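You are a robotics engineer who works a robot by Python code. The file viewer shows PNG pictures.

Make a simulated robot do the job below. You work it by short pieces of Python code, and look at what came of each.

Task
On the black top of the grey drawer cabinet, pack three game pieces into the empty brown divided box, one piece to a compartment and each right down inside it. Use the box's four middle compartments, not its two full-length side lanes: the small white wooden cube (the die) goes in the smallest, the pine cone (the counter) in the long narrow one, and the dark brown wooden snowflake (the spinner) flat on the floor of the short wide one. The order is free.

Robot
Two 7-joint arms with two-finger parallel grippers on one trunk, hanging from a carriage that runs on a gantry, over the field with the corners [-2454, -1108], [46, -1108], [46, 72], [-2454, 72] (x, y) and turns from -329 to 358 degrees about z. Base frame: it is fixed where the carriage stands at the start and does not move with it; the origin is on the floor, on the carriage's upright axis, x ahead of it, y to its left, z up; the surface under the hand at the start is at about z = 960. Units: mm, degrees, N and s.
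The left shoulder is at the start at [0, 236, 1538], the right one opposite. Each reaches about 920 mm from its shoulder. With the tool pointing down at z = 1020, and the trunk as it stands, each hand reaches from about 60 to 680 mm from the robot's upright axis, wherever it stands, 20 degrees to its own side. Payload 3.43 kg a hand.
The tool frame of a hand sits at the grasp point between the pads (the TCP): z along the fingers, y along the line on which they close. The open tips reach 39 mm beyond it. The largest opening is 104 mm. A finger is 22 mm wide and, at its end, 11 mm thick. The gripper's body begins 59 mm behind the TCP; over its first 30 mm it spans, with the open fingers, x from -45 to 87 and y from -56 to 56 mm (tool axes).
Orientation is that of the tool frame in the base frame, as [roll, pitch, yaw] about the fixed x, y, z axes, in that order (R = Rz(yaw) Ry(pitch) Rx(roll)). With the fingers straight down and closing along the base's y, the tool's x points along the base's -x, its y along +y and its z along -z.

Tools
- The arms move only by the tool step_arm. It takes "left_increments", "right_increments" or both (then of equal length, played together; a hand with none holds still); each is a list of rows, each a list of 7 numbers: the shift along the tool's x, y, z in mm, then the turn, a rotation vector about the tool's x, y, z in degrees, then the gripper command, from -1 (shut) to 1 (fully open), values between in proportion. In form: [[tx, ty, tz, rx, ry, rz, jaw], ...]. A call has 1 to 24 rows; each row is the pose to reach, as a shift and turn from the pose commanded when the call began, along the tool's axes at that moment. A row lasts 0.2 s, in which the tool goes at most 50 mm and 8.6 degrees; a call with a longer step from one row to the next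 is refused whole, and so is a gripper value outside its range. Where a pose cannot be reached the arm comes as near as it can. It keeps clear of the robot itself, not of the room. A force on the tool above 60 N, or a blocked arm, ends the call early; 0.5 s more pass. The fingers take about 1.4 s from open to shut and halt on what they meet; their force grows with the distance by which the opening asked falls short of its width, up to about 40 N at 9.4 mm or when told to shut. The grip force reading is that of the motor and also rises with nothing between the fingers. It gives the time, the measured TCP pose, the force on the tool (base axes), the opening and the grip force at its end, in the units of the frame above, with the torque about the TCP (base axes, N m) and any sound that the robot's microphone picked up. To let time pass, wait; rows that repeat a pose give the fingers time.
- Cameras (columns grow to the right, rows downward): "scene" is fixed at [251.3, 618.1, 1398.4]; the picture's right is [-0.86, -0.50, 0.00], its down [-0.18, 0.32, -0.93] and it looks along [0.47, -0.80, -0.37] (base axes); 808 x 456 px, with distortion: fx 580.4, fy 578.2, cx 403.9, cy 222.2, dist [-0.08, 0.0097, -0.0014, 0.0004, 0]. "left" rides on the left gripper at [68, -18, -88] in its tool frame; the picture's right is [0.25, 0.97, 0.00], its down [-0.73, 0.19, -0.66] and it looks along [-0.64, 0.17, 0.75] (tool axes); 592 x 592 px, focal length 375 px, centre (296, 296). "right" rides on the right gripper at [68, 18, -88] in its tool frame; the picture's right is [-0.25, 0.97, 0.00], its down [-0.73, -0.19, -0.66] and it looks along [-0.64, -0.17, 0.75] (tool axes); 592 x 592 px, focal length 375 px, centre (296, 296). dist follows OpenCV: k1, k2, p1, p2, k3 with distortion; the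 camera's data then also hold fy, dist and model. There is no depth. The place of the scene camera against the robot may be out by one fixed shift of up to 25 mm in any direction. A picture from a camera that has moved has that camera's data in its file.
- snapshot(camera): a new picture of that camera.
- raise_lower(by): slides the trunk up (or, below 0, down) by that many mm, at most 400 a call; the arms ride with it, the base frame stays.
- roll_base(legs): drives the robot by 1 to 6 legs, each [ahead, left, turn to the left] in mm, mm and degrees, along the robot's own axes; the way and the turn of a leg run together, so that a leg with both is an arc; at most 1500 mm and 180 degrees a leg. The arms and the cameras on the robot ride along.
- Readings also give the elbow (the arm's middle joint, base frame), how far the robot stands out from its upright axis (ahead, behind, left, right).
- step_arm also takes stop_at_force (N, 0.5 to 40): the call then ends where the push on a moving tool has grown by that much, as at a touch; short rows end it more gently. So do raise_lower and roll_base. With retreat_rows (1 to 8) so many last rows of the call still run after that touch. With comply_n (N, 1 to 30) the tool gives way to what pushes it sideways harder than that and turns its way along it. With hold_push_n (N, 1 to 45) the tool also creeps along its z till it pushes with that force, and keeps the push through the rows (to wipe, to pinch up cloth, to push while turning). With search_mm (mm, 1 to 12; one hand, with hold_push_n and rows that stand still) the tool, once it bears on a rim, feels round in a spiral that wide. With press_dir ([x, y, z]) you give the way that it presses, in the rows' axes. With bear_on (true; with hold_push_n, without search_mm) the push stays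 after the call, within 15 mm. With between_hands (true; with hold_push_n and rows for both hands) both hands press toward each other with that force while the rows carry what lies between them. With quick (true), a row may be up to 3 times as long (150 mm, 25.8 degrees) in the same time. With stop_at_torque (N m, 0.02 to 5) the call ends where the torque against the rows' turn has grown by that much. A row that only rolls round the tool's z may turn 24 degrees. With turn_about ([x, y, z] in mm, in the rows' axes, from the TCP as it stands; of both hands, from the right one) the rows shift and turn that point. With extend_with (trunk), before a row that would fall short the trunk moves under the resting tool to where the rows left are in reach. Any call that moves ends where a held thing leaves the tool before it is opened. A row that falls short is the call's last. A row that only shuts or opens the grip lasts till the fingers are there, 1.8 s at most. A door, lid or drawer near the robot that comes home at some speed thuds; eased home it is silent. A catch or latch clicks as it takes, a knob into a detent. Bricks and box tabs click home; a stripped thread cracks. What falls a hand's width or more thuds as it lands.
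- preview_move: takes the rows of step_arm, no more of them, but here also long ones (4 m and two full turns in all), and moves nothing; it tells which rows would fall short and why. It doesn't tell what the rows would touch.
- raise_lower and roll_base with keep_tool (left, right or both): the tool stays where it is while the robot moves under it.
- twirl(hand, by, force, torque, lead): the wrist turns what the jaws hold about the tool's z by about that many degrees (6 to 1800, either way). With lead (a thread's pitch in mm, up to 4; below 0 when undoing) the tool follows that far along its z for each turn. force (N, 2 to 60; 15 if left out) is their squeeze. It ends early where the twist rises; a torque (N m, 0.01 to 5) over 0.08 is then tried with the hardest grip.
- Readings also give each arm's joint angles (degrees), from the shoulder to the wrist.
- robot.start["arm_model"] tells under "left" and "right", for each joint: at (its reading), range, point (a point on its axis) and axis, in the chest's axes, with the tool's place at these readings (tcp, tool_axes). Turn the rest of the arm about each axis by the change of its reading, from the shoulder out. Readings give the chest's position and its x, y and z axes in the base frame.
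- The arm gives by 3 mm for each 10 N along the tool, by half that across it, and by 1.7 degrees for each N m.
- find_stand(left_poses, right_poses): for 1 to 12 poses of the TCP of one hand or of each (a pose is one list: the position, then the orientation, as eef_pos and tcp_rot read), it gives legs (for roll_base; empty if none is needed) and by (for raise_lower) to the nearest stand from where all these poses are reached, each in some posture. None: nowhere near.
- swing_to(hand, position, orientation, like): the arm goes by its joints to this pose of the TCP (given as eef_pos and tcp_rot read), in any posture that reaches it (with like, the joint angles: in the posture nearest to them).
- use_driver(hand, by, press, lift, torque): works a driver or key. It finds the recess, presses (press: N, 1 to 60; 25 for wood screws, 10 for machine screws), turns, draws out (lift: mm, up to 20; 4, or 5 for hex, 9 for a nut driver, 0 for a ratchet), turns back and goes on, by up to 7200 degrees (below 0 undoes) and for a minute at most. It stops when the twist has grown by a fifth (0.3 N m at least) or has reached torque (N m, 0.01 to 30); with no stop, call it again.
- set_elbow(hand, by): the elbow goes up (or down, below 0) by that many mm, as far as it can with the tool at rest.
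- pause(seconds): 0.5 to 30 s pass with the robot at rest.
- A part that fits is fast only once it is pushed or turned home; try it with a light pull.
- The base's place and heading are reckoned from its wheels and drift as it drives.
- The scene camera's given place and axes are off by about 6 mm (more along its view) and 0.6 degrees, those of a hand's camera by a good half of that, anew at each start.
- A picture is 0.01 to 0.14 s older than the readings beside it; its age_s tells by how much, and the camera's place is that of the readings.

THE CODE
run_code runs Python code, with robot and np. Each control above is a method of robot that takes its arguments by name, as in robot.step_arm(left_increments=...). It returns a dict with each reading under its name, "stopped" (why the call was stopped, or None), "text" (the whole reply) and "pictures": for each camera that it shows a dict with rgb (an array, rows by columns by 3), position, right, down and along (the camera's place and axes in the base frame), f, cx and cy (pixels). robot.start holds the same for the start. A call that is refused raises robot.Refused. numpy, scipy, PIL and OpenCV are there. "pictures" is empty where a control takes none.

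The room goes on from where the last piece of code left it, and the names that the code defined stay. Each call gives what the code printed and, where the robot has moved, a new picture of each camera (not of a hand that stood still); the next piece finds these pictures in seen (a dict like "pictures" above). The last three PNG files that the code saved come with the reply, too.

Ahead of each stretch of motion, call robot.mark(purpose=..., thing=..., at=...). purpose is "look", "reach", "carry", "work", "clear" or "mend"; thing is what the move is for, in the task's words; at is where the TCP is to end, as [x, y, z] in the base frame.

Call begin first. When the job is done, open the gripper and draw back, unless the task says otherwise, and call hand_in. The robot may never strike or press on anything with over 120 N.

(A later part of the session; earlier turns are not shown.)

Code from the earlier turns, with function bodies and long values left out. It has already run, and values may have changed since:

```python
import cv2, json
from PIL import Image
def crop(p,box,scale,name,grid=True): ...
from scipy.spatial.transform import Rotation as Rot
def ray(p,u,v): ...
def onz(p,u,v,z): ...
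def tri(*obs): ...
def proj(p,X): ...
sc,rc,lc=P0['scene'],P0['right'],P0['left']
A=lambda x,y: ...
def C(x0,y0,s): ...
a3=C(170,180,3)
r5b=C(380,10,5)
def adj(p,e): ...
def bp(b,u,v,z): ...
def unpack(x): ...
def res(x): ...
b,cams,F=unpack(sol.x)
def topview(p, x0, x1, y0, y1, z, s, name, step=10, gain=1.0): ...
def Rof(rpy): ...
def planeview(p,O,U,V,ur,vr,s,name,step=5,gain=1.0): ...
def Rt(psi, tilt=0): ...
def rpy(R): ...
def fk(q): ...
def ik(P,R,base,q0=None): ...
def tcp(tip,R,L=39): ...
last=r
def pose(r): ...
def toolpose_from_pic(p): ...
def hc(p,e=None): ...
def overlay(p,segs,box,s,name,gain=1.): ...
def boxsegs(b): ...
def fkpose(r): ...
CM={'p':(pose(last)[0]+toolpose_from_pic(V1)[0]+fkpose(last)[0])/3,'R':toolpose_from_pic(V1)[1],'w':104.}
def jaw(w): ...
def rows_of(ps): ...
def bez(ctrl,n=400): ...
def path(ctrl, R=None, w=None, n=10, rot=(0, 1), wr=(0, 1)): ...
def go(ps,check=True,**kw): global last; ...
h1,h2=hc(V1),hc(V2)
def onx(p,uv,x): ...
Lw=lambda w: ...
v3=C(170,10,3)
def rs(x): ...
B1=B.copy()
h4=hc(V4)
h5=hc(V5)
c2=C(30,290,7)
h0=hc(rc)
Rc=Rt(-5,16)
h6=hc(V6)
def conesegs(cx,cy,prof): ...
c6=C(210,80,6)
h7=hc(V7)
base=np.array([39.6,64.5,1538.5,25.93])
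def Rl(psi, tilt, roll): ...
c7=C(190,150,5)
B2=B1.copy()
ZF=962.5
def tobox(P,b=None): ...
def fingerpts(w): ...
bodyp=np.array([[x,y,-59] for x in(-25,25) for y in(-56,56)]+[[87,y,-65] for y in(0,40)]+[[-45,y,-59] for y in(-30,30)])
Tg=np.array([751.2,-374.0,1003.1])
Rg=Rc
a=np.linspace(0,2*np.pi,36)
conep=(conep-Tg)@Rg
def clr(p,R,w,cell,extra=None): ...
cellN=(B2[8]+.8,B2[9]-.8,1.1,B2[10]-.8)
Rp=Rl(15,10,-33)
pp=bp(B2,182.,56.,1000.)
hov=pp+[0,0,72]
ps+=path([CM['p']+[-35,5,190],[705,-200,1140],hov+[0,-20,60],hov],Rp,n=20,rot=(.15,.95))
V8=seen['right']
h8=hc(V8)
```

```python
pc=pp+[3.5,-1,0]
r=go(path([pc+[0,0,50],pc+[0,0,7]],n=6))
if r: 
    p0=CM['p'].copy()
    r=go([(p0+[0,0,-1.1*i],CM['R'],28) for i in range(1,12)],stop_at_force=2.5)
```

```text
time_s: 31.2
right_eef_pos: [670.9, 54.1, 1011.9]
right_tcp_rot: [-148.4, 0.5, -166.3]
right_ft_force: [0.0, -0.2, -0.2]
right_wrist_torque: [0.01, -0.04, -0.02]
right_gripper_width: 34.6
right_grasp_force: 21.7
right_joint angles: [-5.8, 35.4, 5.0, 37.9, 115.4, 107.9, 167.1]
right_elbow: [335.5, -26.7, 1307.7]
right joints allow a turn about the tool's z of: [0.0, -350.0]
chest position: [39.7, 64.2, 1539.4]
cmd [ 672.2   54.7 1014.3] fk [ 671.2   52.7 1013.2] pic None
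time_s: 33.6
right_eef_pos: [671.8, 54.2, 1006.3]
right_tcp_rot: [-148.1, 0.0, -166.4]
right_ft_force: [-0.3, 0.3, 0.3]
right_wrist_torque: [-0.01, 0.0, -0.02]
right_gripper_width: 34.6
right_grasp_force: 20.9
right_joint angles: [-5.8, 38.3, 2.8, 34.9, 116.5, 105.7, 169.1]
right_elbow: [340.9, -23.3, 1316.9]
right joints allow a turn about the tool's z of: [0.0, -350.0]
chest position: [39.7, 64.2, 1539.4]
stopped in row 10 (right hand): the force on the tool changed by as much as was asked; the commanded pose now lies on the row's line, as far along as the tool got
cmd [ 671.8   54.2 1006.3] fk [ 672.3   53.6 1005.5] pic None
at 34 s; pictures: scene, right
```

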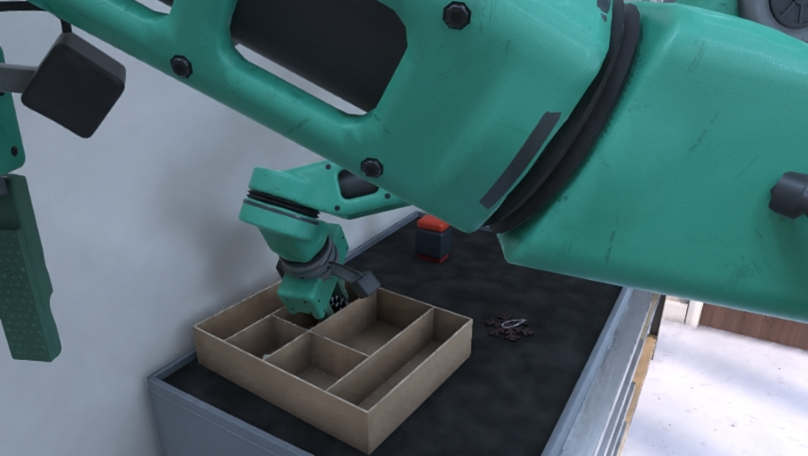

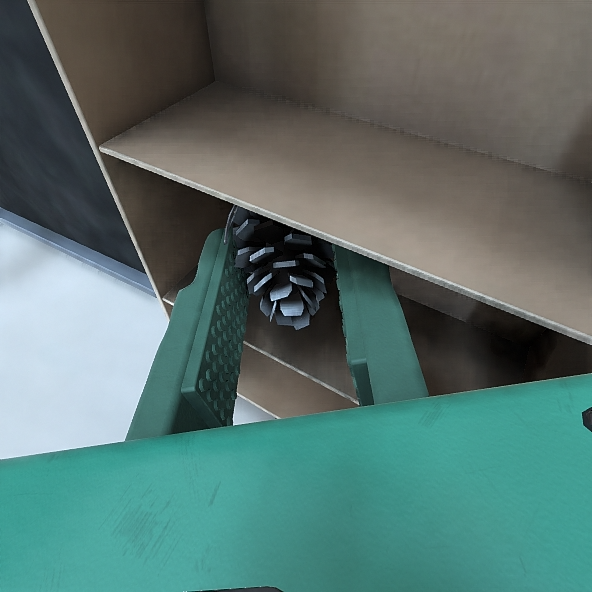

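```python
V9=seen['right'];print(toolpose_from_pic(V9)[0])
CM['p']=np.array([672.2,54.7,1007.]);CM['R']=Rp
ev=np.array([np.sin(np.radians(4.4)),np.cos(np.radians(4.4)),0]);ez=np.array([0,0,1.]);p0=CM['p'].copy()
ps=[(p0,Rp,42)];CM['w']=42
ps+=path([p0+32*ev+17*ez,p0+48*ev+28*ez,p0+48*ev+85*ez],n=10)
for p,R,w in ps: print(p-p0,clr(p,R,w,cellN))
robot.mark(purpose='clear',thing='pine cone (the counter)',at=list(map(float,ps[-1][0])))
ok=all(c is None or c.min()>2.5 for c in [clr(p,R,w,cellN) for p,R,w in ps])
if ok: r=go(ps)
```

```text
[ 669.2   54.9 1005.6]
[0. 0. 0.] [ 9.6  6.3 11.6 34.7  4.5 13. ]
[0.4 4.9 2.7] [10.1  6.3 16.5 31.2  7.1 15.7]
[ 1.  12.6  7. ] [11.1  6.3 24.2 26.  11.5 20.1]
[ 1.7 22.1 13.3] [12.3  6.3 33.7 20.  17.7 26.3]
[ 2.4 31.7 22. ] [14.  19.9 85.8 15.4 26.5 35. ]
[ 3.  39.3 33.5] [17.6 19.9 93.5 18.4 37.9 46.5]
[ 3.4 44.  46.4] [ 20.1  22.7 106.7  21.1  50.9  59.5]
[ 3.6 46.4 59.2] None
[ 3.7 47.5 70.5] None
[ 3.7 47.8 79.4] None
[ 3.7 47.9 85. ] None
time_s: 36.7
right_eef_pos: [673.3, 100.5, 1092.3]
right_tcp_rot: [-148.1, 0.0, -166.4]
right_ft_force: [0.1, -0.9, 0.6]
right_wrist_torque: [0.01, 0.02, -0.05]
right_gripper_width: 41.8
right_grasp_force: 0.1
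right_joint angles: [-9.4, 37.6, 11.3, 37.9, 108.4, 121.8, 158.3]
right_elbow: [341.8, -4.0, 1334.0]
right joints allow a turn about the tool's z of: [10.0, -340.0]
chest position: [39.7, 64.1, 1539.4]
cmd [ 675.9  102.6 1092. ] fk [ 674.8  100.7 1092.5] pic None
at 37 s; pictures: scene, right
```

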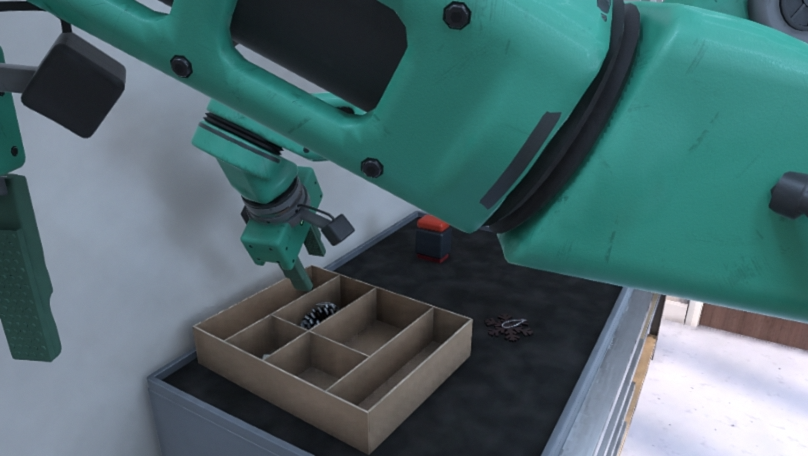

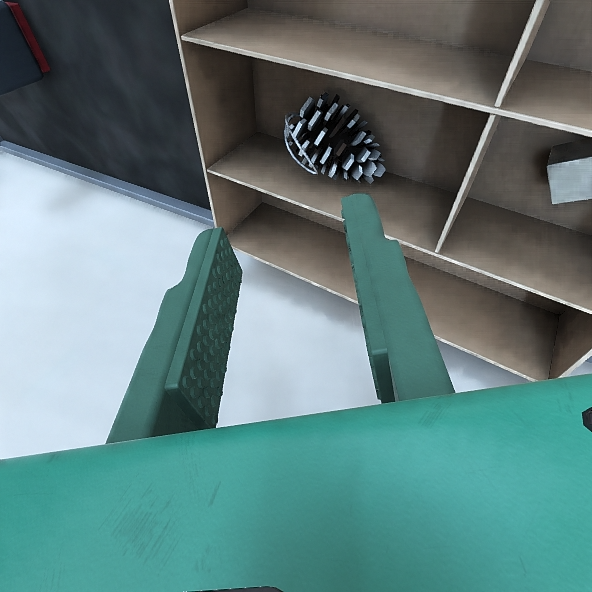

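```python
V10=seen['right'];h10=hc(V10)
robot.mark(purpose='reach',thing='dark brown wooden snowflake (the spinner)',at=[464,-76,992])
r=go(path([[600,40,1130],[464,-76,1150],[464,-76,1030]],Rt(1.3),74,n=13,rot=(0,.8),wr=(0.1,.7)))
```

```text
time_s: 39.8
right_eef_pos: [462.1, -75.6, 1030.6]
right_tcp_rot: [-179.8, -0.3, -178.5]
right_ft_force: [-0.4, 0.5, 0.2]
right_wrist_torque: [-0.02, -0.03, -0.01]
right_gripper_width: 73.1
right_grasp_force: 0.0
right_joint angles: [13.3, -26.9, 22.2, 102.5, 138.3, 121.3, 149.5]
right_elbow: [95.3, -158.5, 1229.0]
right joints allow a turn about the tool's z of: [20.0, -330.0]
chest position: [39.6, 64.1, 1539.4]
cmd [ 464.  -76. 1030.] fk [ 463.3  -76.2 1030.4] pic None
at 40 s; pictures: scene, right
```

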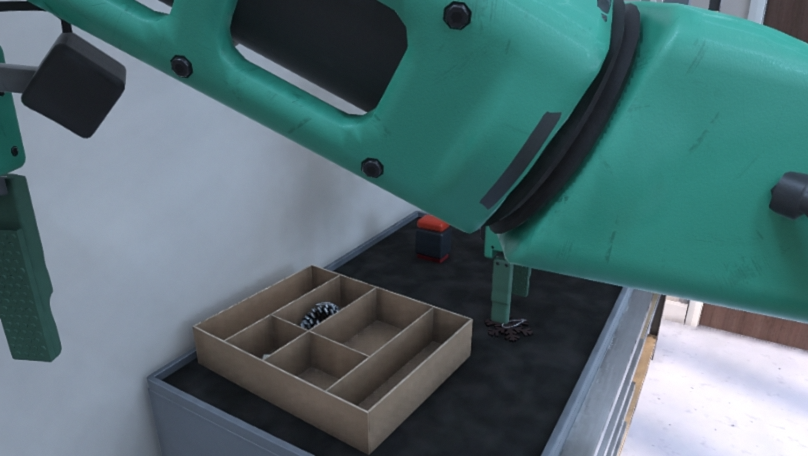

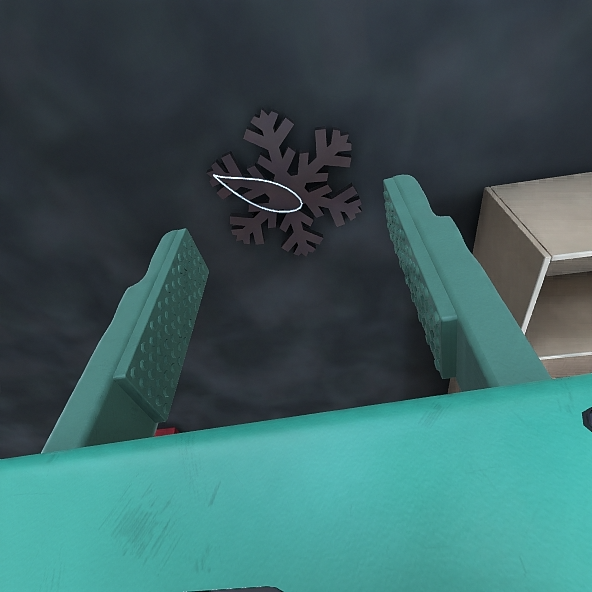

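```python
V11=seen['right'];h11=hc(V11);print(toolpose_from_pic(V11)[0],rpy(toolpose_from_pic(V11)[1]))
topview(h11,415,515,-127,-27,963,9,'a.png',gain=2.2)
im=np.clip(V11['rgb'][95:270,195:375]*2.5,0,255).astype(np.uint8);Image.fromarray(im).resize((1080,1050),Image.BICUBIC).save('b.png')
print('box bottom corner',tri((h11,484.5,187),(h1,*v3(168,27))),'top',tri((h11,549,258),(h1,*v3(134,55))))
print('string',tri((h11,214,176),(h0,*r5b(113,296))))
```

```text
[ 460.8  -74.1 1030.9] [-179.8   -0.1 -178.5]
box bottom corner (array([483.9,  13.1, 957.7]), [0.5, 0.5]) top (array([ 483.8,   13.5, 1015. ]), [1.0, 1.0])
string (array([ 447.5, -105.2,  962.1]), [0.4, 0.4])
at 40 s; pictures: a.png, b.png
```

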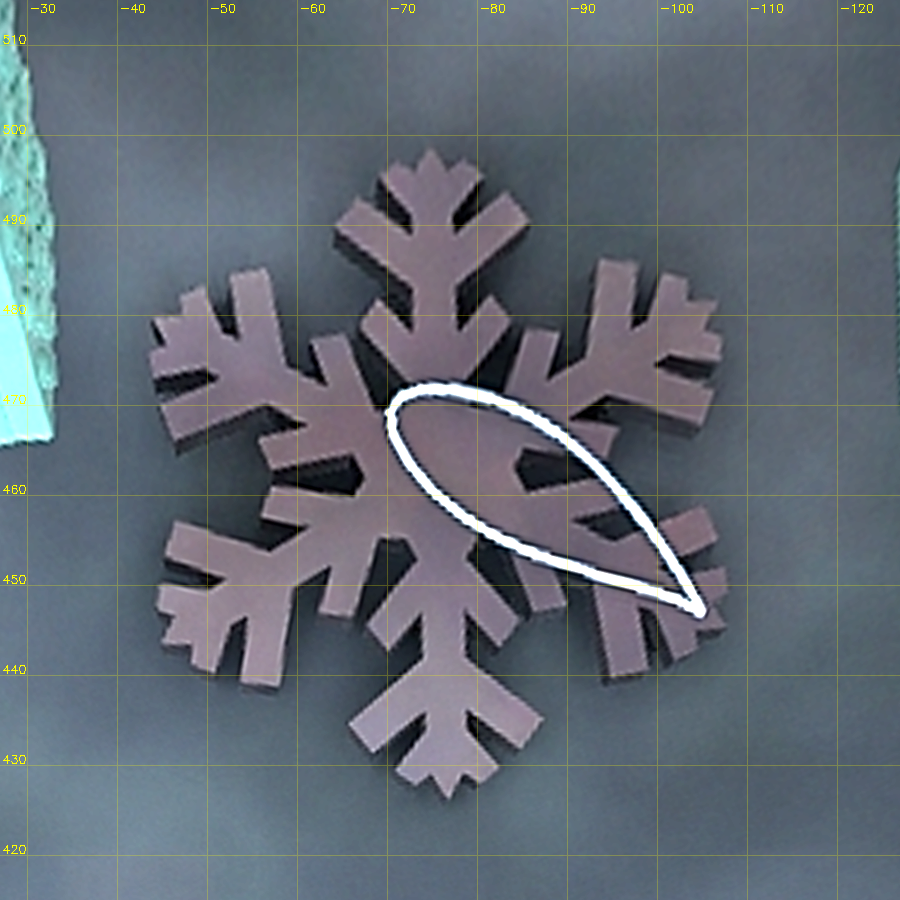

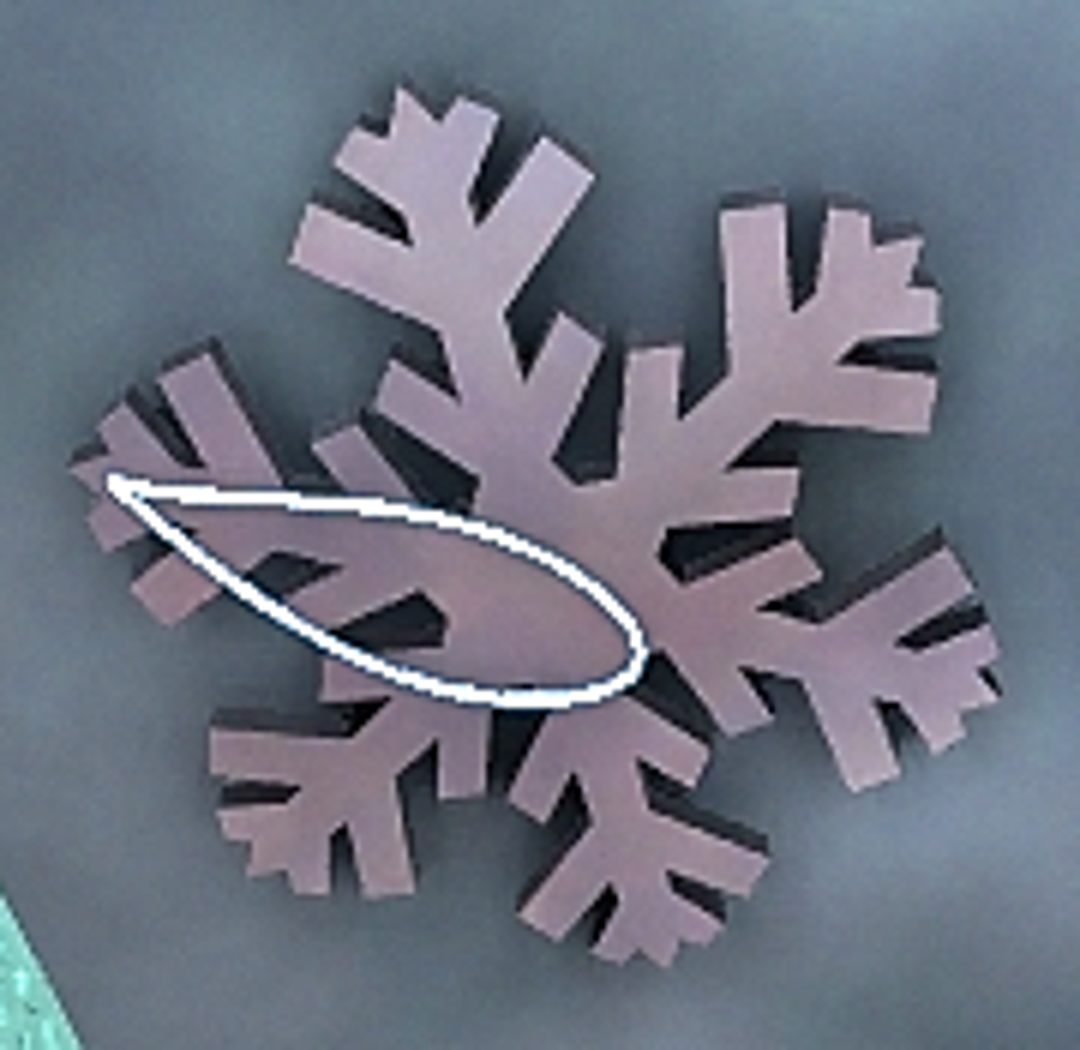

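```python
t=CM['p']+[2.1,-1.7,0];t[2]=994.5
robot.mark(purpose='reach',thing='dark brown wooden snowflake (the spinner)',at=[float(t[0]),float(t[1]),990])
r=go(path([t+[0,0,20],t],w=70,n=4,wr=(0,.2)))
if r:
    p0=CM['p'].copy()
    r=go([(p0,CM['R'],70)]*3+[(p0,CM['R'],55.5)],hold_push_n=7)
```

```text
time_s: 41.0
right_eef_pos: [464.2, -77.9, 994.3]
right_tcp_rot: [-179.8, -0.3, -178.5]
right_ft_force: [0.0, 0.0, -0.2]
right_wrist_torque: [0.01, -0.02, -0.01]
right_gripper_width: 70.4
right_grasp_force: 0.1
right_joint angles: [13.7, -24.6, 18.7, 98.6, 142.5, 113.8, 153.2]
right_elbow: [95.5, -157.7, 1227.2]
right joints allow a turn about the tool's z of: [20.0, -330.0]
chest position: [39.6, 64.1, 1539.4]
cmd [466.1 -77.7 994.5] fk [465.5 -77.9 993.4] pic None
time_s: 42.8
right_eef_pos: [465.6, -77.5, 991.8]
right_tcp_rot: [179.9, 0.0, -178.5]
right_ft_force: [-2.4, 0.3, 9.2]
right_mean force: [-2.59, -0.35, 5.65]
right_wrist_torque: [-0.03, 0.1, -0.02]
right_gripper_width: 62.7
right_grasp_force: 24.1
right_joint angles: [13.7, -24.5, 18.5, 98.5, 142.9, 113.2, 153.6]
right_elbow: [95.5, -157.7, 1227.2]
right joints allow a turn about the tool's z of: [10.0, -330.0]
chest position: [39.6, 64.0, 1539.5]
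cmd [466.1 -77.7 994.5] fk [466.1 -77.6 992. ] pic None
at 43 s; pictures: scene, right
```

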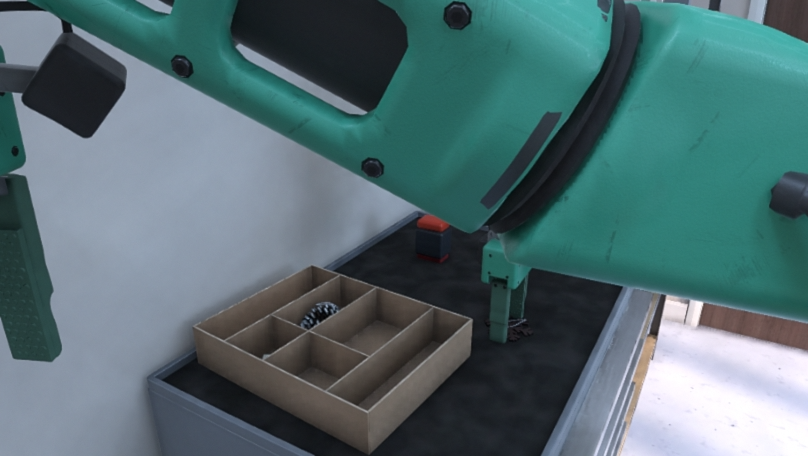

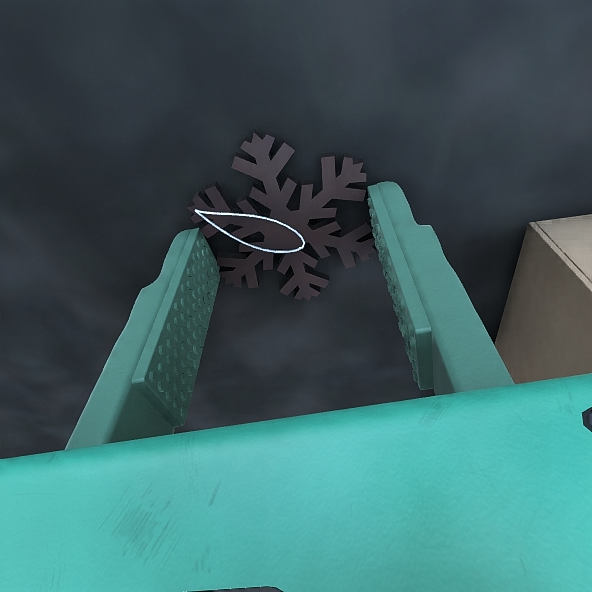

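```python
V12=seen['right'];h12=hc(V12);print(toolpose_from_pic(V12)[0])
CM['p']=np.array([466.1,-77.7,989.6])
cellS=(B2[7]+.8,B2[8]-.8,B2[10]+.8,B2[4]-1.1)
cs=bp(B2,(cellS[0]+cellS[1])/2,(cellS[2]+cellS[3])/2,1062.);print(cs,clr(cs-[0,0,67],Rt(50.6),66,cellS))
robot.mark(purpose='carry',thing='dark brown wooden snowflake (the spinner)',at=[float(cs[0]),float(cs[1]),995])
ps=path([CM['p']+[0,0,150],[500,0,1110],cs+[-10,-20,45],cs+[.8,0,0]],Rt(50.6),n=16,rot=(.15,.95))
print(np.array([p[1:] for p,R,w in ps]).T)
r=go(ps)
```

```text
[464.9 -77.5 992.2]
[ 599.6  181.  1062. ] [ 1.4  1.4  1.5  1.5  0.6 39.5]
[[ -77.5  -76.6  -73.7  -66.7  -52.5  -30.4   -4.2   23.4   51.    77.8
   103.1  126.3  146.5  163.1  174.9  181. ]
 [1000.6 1016.6 1036.7 1059.3 1080.8 1095.9 1103.6 1106.1 1105.4 1102.7
  1098.5 1093.1 1086.7 1079.1 1070.5 1062. ]]
time_s: 46.5
right_eef_pos: [599.7, 179.7, 1061.3]
right_tcp_rot: [179.6, 0.1, -129.5]
right_ft_force: [0.2, -1.2, 0.5]
right_wrist_torque: [0.01, -0.03, 0.02]
right_gripper_width: 62.7
right_grasp_force: 23.7
right_joint angles: [-9.5, 20.5, 16.3, 58.1, 141.5, 116.6, 126.0]
right_elbow: [291.8, -38.9, 1280.1]
right joints allow a turn about the tool's z of: [40.0, -300.0]
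chest position: [39.6, 64.1, 1539.4]
cmd [ 600.4  181.  1062. ] fk [ 599.4  179.5 1061.2] pic None
at 47 s; pictures: scene, right
```

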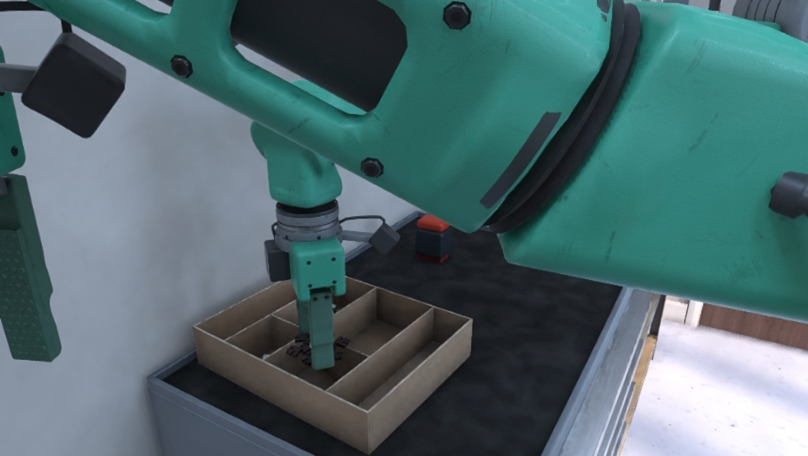

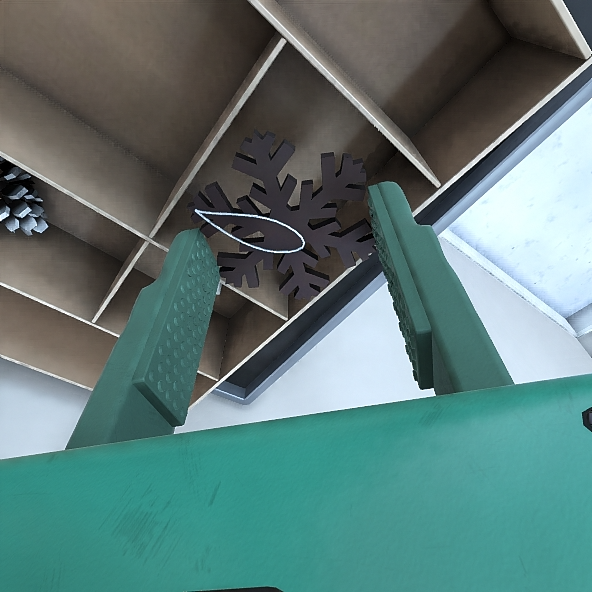

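```python
V13=seen['right'];h13=hc(V13);T13,R13=toolpose_from_pic(V13);print(T13,rpy(R13),tobox(T13))
eu=np.array([ev[1],-ev[0],0])
def rimview(h,T,R,w,name,z=1014.5):
    s_=8;ur=(45,165);vr=(120,230)
    im=planeview(h,np.r_[B2[:2],z],eu,ev,ur,vr,s_,None,gain=1.3)
    T=T+R[:,2]*(z-T[2])/R[2,2]
    for sy in(-1,1):
        Q=tobox(np.array([[x,sy*(w/2+y),0] for x,y in[(-11,0),(11,0),(11,13.6),(-11,13.6)]])@R.T+T)
        cv2.polylines(im,[np.round((Q[:,:2]-[ur[0],vr[0]])*s_).astype(np.int32)],True,(255,0,0),1,cv2.LINE_AA)
    Image.fromarray(im).save(name)
rimview(h13,T13,R13,62.7,'a.png')
print(tri((h13,150,239),(h4,202,84.5),(h10,496,111),(h5,142,186)),tri((h13,283,35),(h1,*v3(588,445))))
```

```text
[ 598.8  179.8 1060.2] [ 179.6    0.2 -129.4] [[ 102.8  174.5 1060.2]]
(array([ 643.9,  139.3, 1013.9]), [0.6, 0.4, 0.3, 0.7]) (array([ 550.8,  144.5, 1017. ]), [0.3, 0.3])
at 47 s; pictures: a.png
```

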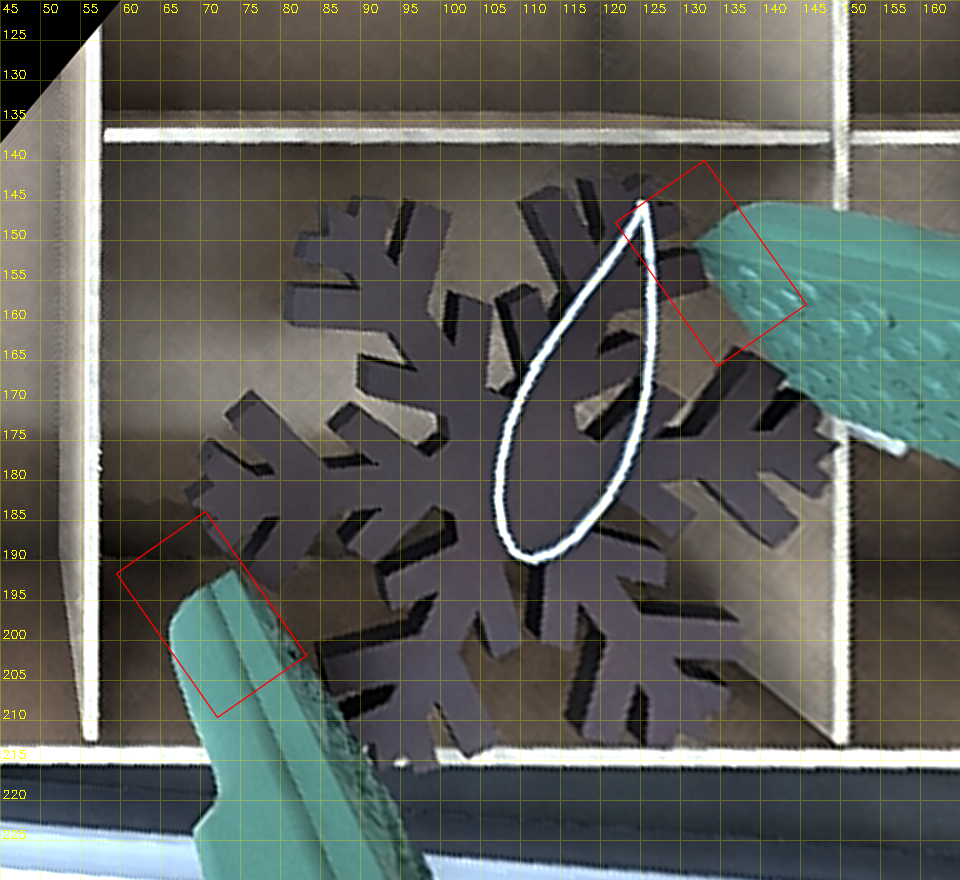

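```python
t=CM['p']+.55*eu+.75*ev;t[2]=1022
r=go(path([t+[0,0,25],t],n=4))
if r and not r['stopped']:
    zs=[1019,1016,1013,1009.5,1006,1002.5,1000,998.4]+list(np.arange(997.3,991,-1.1))
    r=go([(np.r_[t[:2],z],CM['R'],55.5) for z in zs],stop_at_force=2.5)
```

```text
time_s: 47.9
right_eef_pos: [600.5, 181.4, 1020.9]
right_tcp_rot: [179.6, 0.1, -129.5]
right_ft_force: [-0.9, 0.6, -0.9]
right_wrist_torque: [-0.01, 0.0, 0.03]
right_gripper_width: 62.7
right_grasp_force: 24.0
right_joint angles: [-9.6, 23.2, 11.9, 54.0, 145.8, 108.2, 130.5]
right_elbow: [292.4, -39.1, 1278.8]
right joints allow a turn about the tool's z of: [40.0, -300.0]
chest position: [39.7, 64.2, 1539.4]
cmd [ 601.   181.7 1022. ] fk [ 600.3  181.1 1022.2] pic None
time_s: 50.9
right_eef_pos: [600.8, 182.9, 994.9]
right_tcp_rot: [179.6, 0.1, -129.5]
right_ft_force: [0.0, 0.1, 0.0]
right_wrist_torque: [0.0, 0.0, -0.01]
right_gripper_width: 62.7
right_grasp_force: 24.3
right_joint angles: [-9.6, 25.9, 8.7, 50.0, 148.7, 102.1, 133.3]
right_elbow: [301.5, -35.0, 1282.5]
right joints allow a turn about the tool's z of: [40.0, -310.0]
chest position: [39.7, 64.2, 1539.4]
stopped in row 13 (right hand): the force on the tool changed by as much as was asked; the commanded pose now lies on the row's line, as far along as the tool got
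cmd [600.8 182.9 994.9] fk [601.2 181.7 994.9] pic None
at 51 s; pictures: scene, right
```

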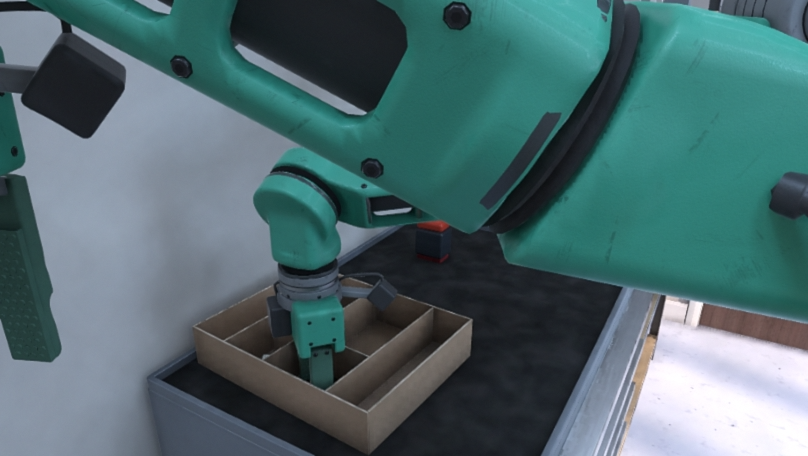

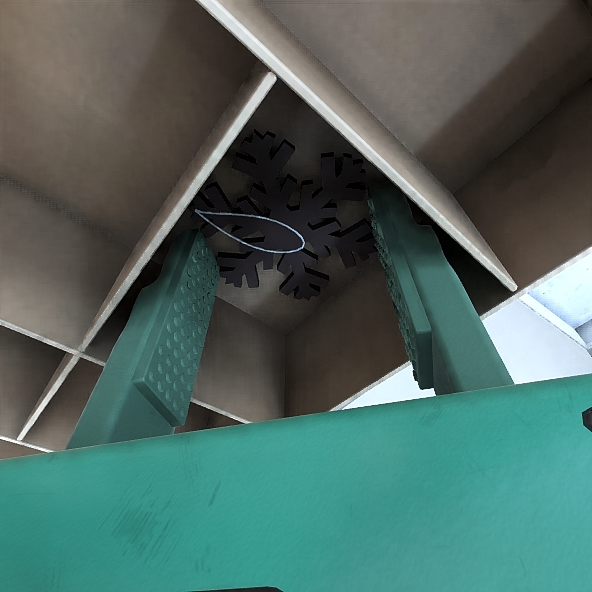

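```python
V14=seen['right'];h14=hc(V14);T14,R14=toolpose_from_pic(V14);rimview(h14,T14,R14,66.2,'a.png')
CM['p']=np.r_[t[:2],995.3];CM['R']=Rt(50.6)
robot.mark(purpose='clear',thing='dark brown wooden snowflake (the spinner)',at=[570,110,1180])
ps=[(CM['p'].copy(),CM['R'],66.2)]+[(np.r_[t[:2],z],CM['R'],66.2) for z in(998,1003,1010,1019,1031,1046,1063)]
save=dict(CM);CM['p']=ps[-1][0];CM['w']=66.2
ps2=path([CM['p']+[0,0,70],[570,110,1180]],Rt(35),104,n=6,rot=(0.15,1),wr=(.15,1))
CM.update(save)
r=go(ps+ps2)
```

```text
time_s: 54.7
right_eef_pos: [570.0, 110.3, 1182.9]
right_tcp_rot: [179.7, 0.2, -145.3]
right_ft_force: [-1.5, -0.3, 0.6]
right_wrist_torque: [-0.02, 0.06, 0.02]
right_gripper_width: 104.0
right_grasp_force: 0.1
right_joint angles: [-5.0, 2.9, 37.0, 74.3, 117.5, 151.1, 113.5]
right_elbow: [262.6, -72.8, 1278.8]
right joints allow a turn about the tool's z of: [70.0, -300.0]
chest position: [39.7, 64.2, 1539.4]
cmd [ 570.  110. 1180.] fk [ 571.6  110.3 1183.7] pic None
at 55 s; pictures: scene, right, a.png
```

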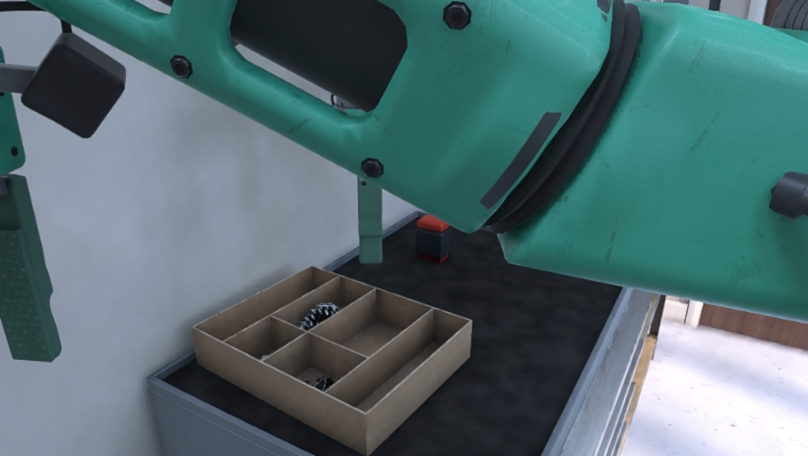

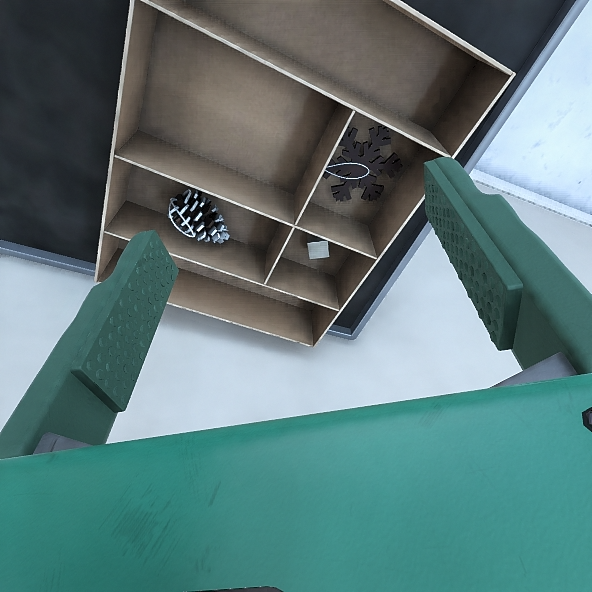

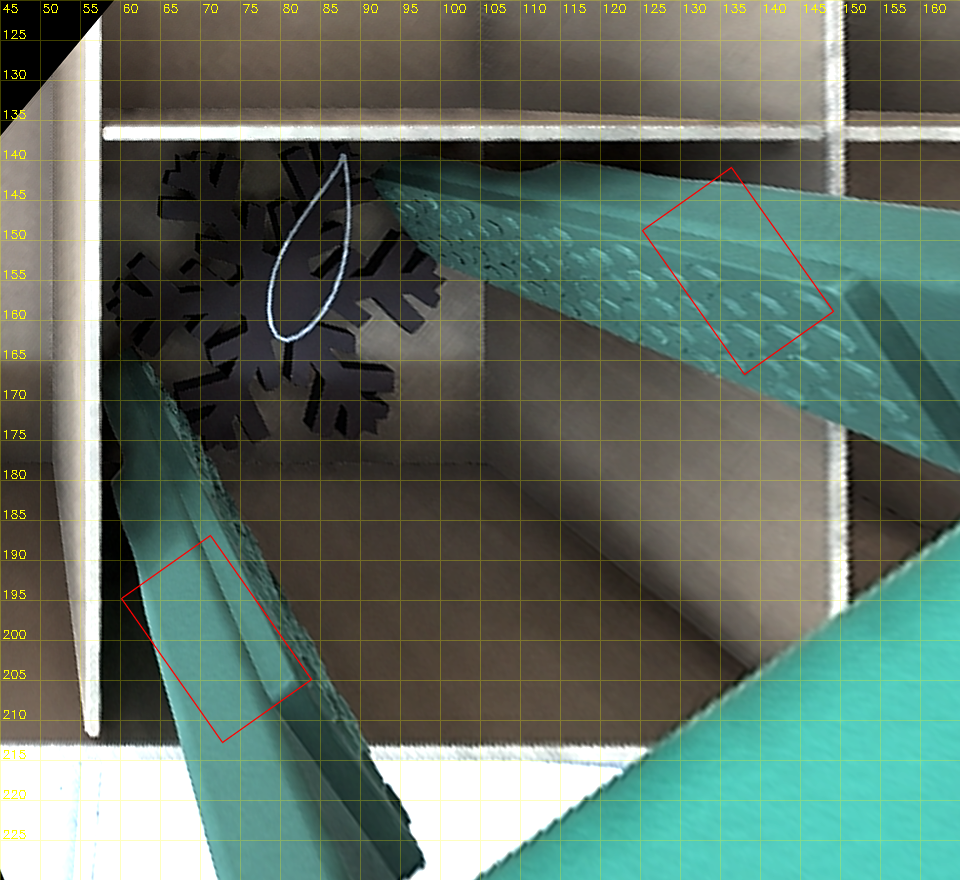

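```python
V15=seen['right'];h15=hc(V15);S15=seen['scene']
planeview(h15,np.r_[B2[:2],966],eu,ev,(50,160),(125,225),8,'a.png',step=10,gain=2)
crop(V15,(140,90,440,320),4,'b.png');crop(S15,(170,180,570,456),3,'c.png')
g0=cv2.cvtColor(sc['rgb'],cv2.COLOR_RGB2GRAY);g1=cv2.cvtColor(S15['rgb'],cv2.COLOR_RGB2GRAY)
pts=np.array([a3(73,441),a3(425,257),a3(906,418),a3(594,696),[440,260]],np.float32).reshape(-1,1,2)
n,_,_=cv2.calcOpticalFlowPyrLK(g0,g1,pts,None,winSize=(13,13),maxLevel=1)
for a_,b_ in zip(pts[:,0],n[:,0]): print(onz(cams['s'],*b_,1014.5)-onz(cams['s'],*a_,1014.5))
```

```text
[0.8 1.7 0. ]
[-1.6  2.5  0. ]
[-0.6  2.7  0. ]
[0.2 2.8 0. ]
[-0.1 -1.3  0. ]
at 55 s; pictures: a.png, b.png, c.png
```

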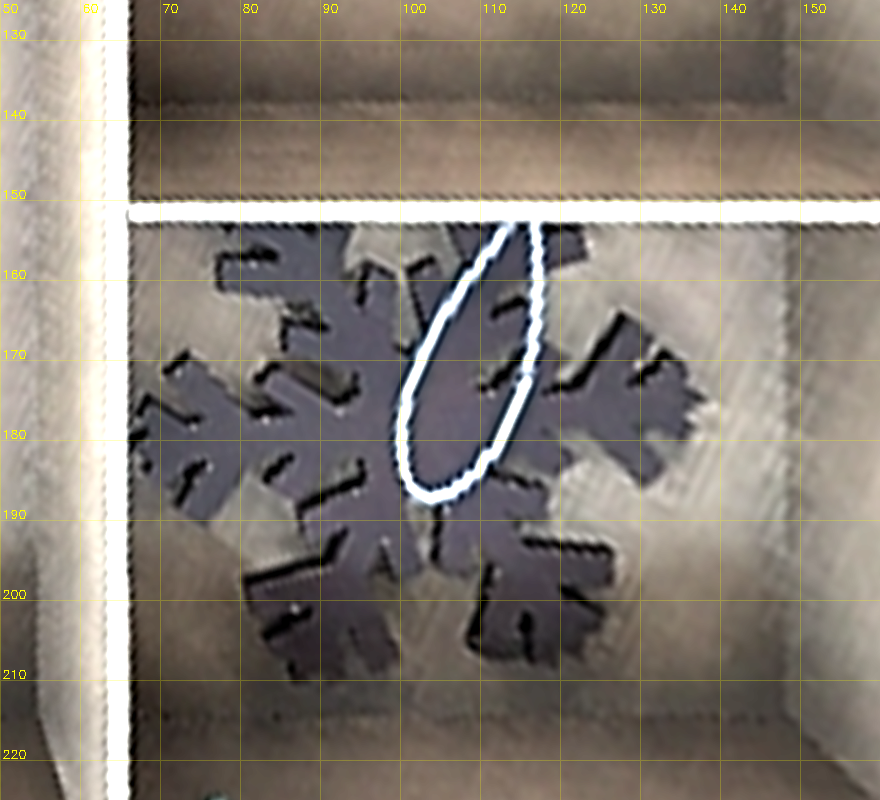

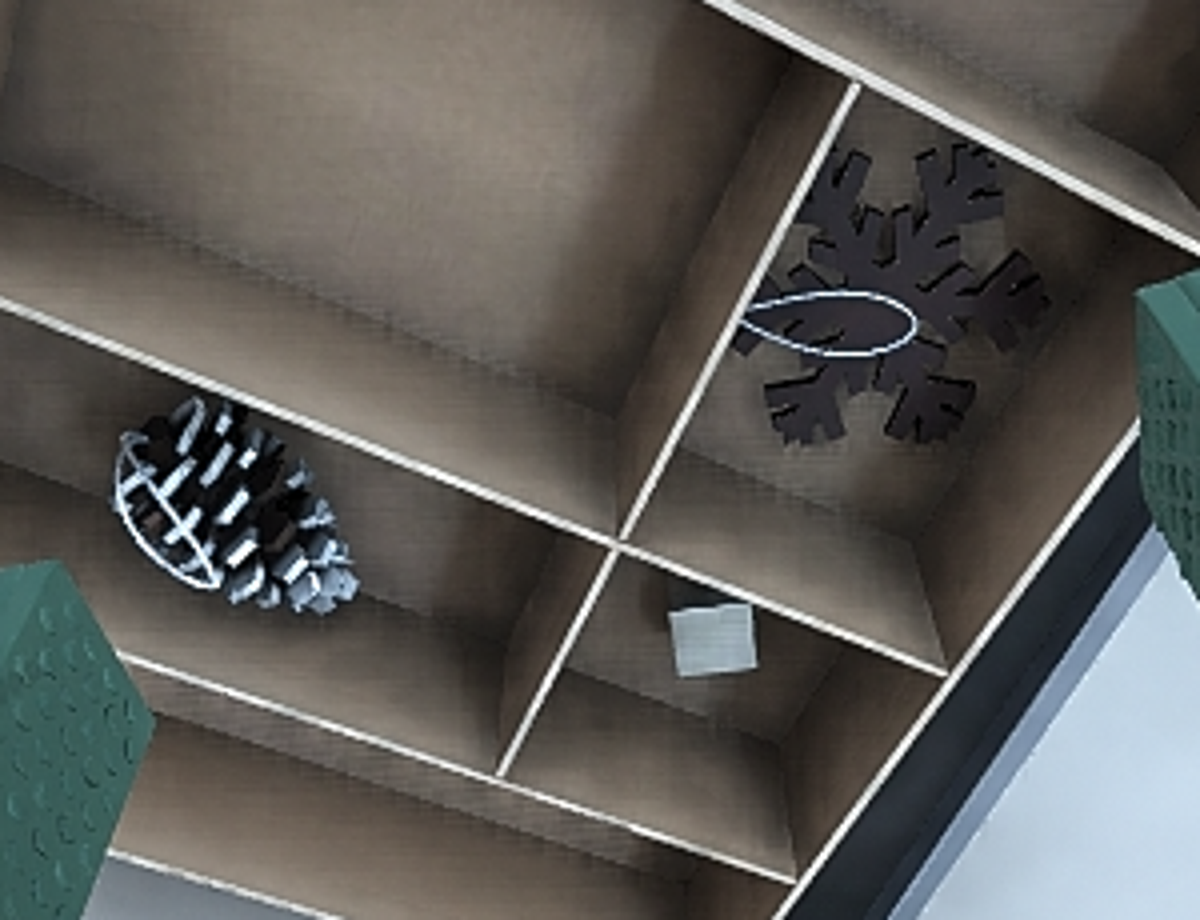

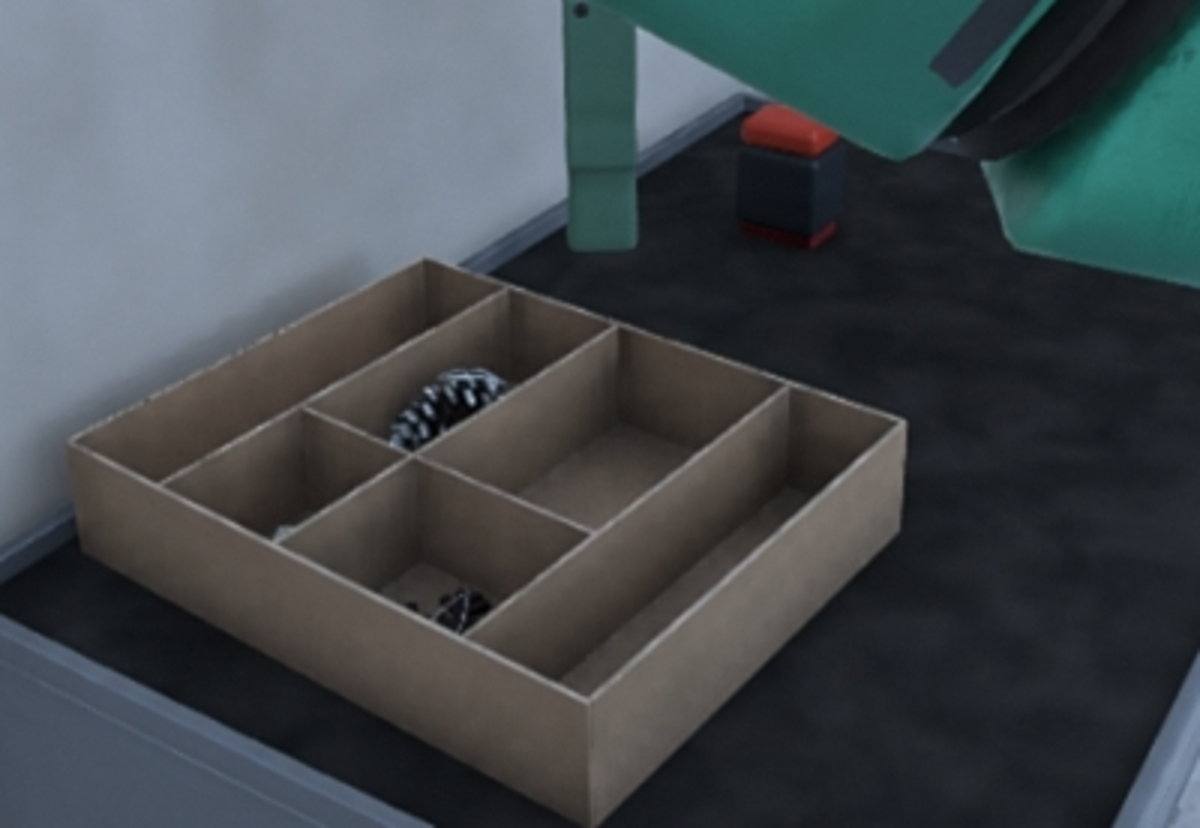

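Request:
hand_in()

```text
Handed in.
```

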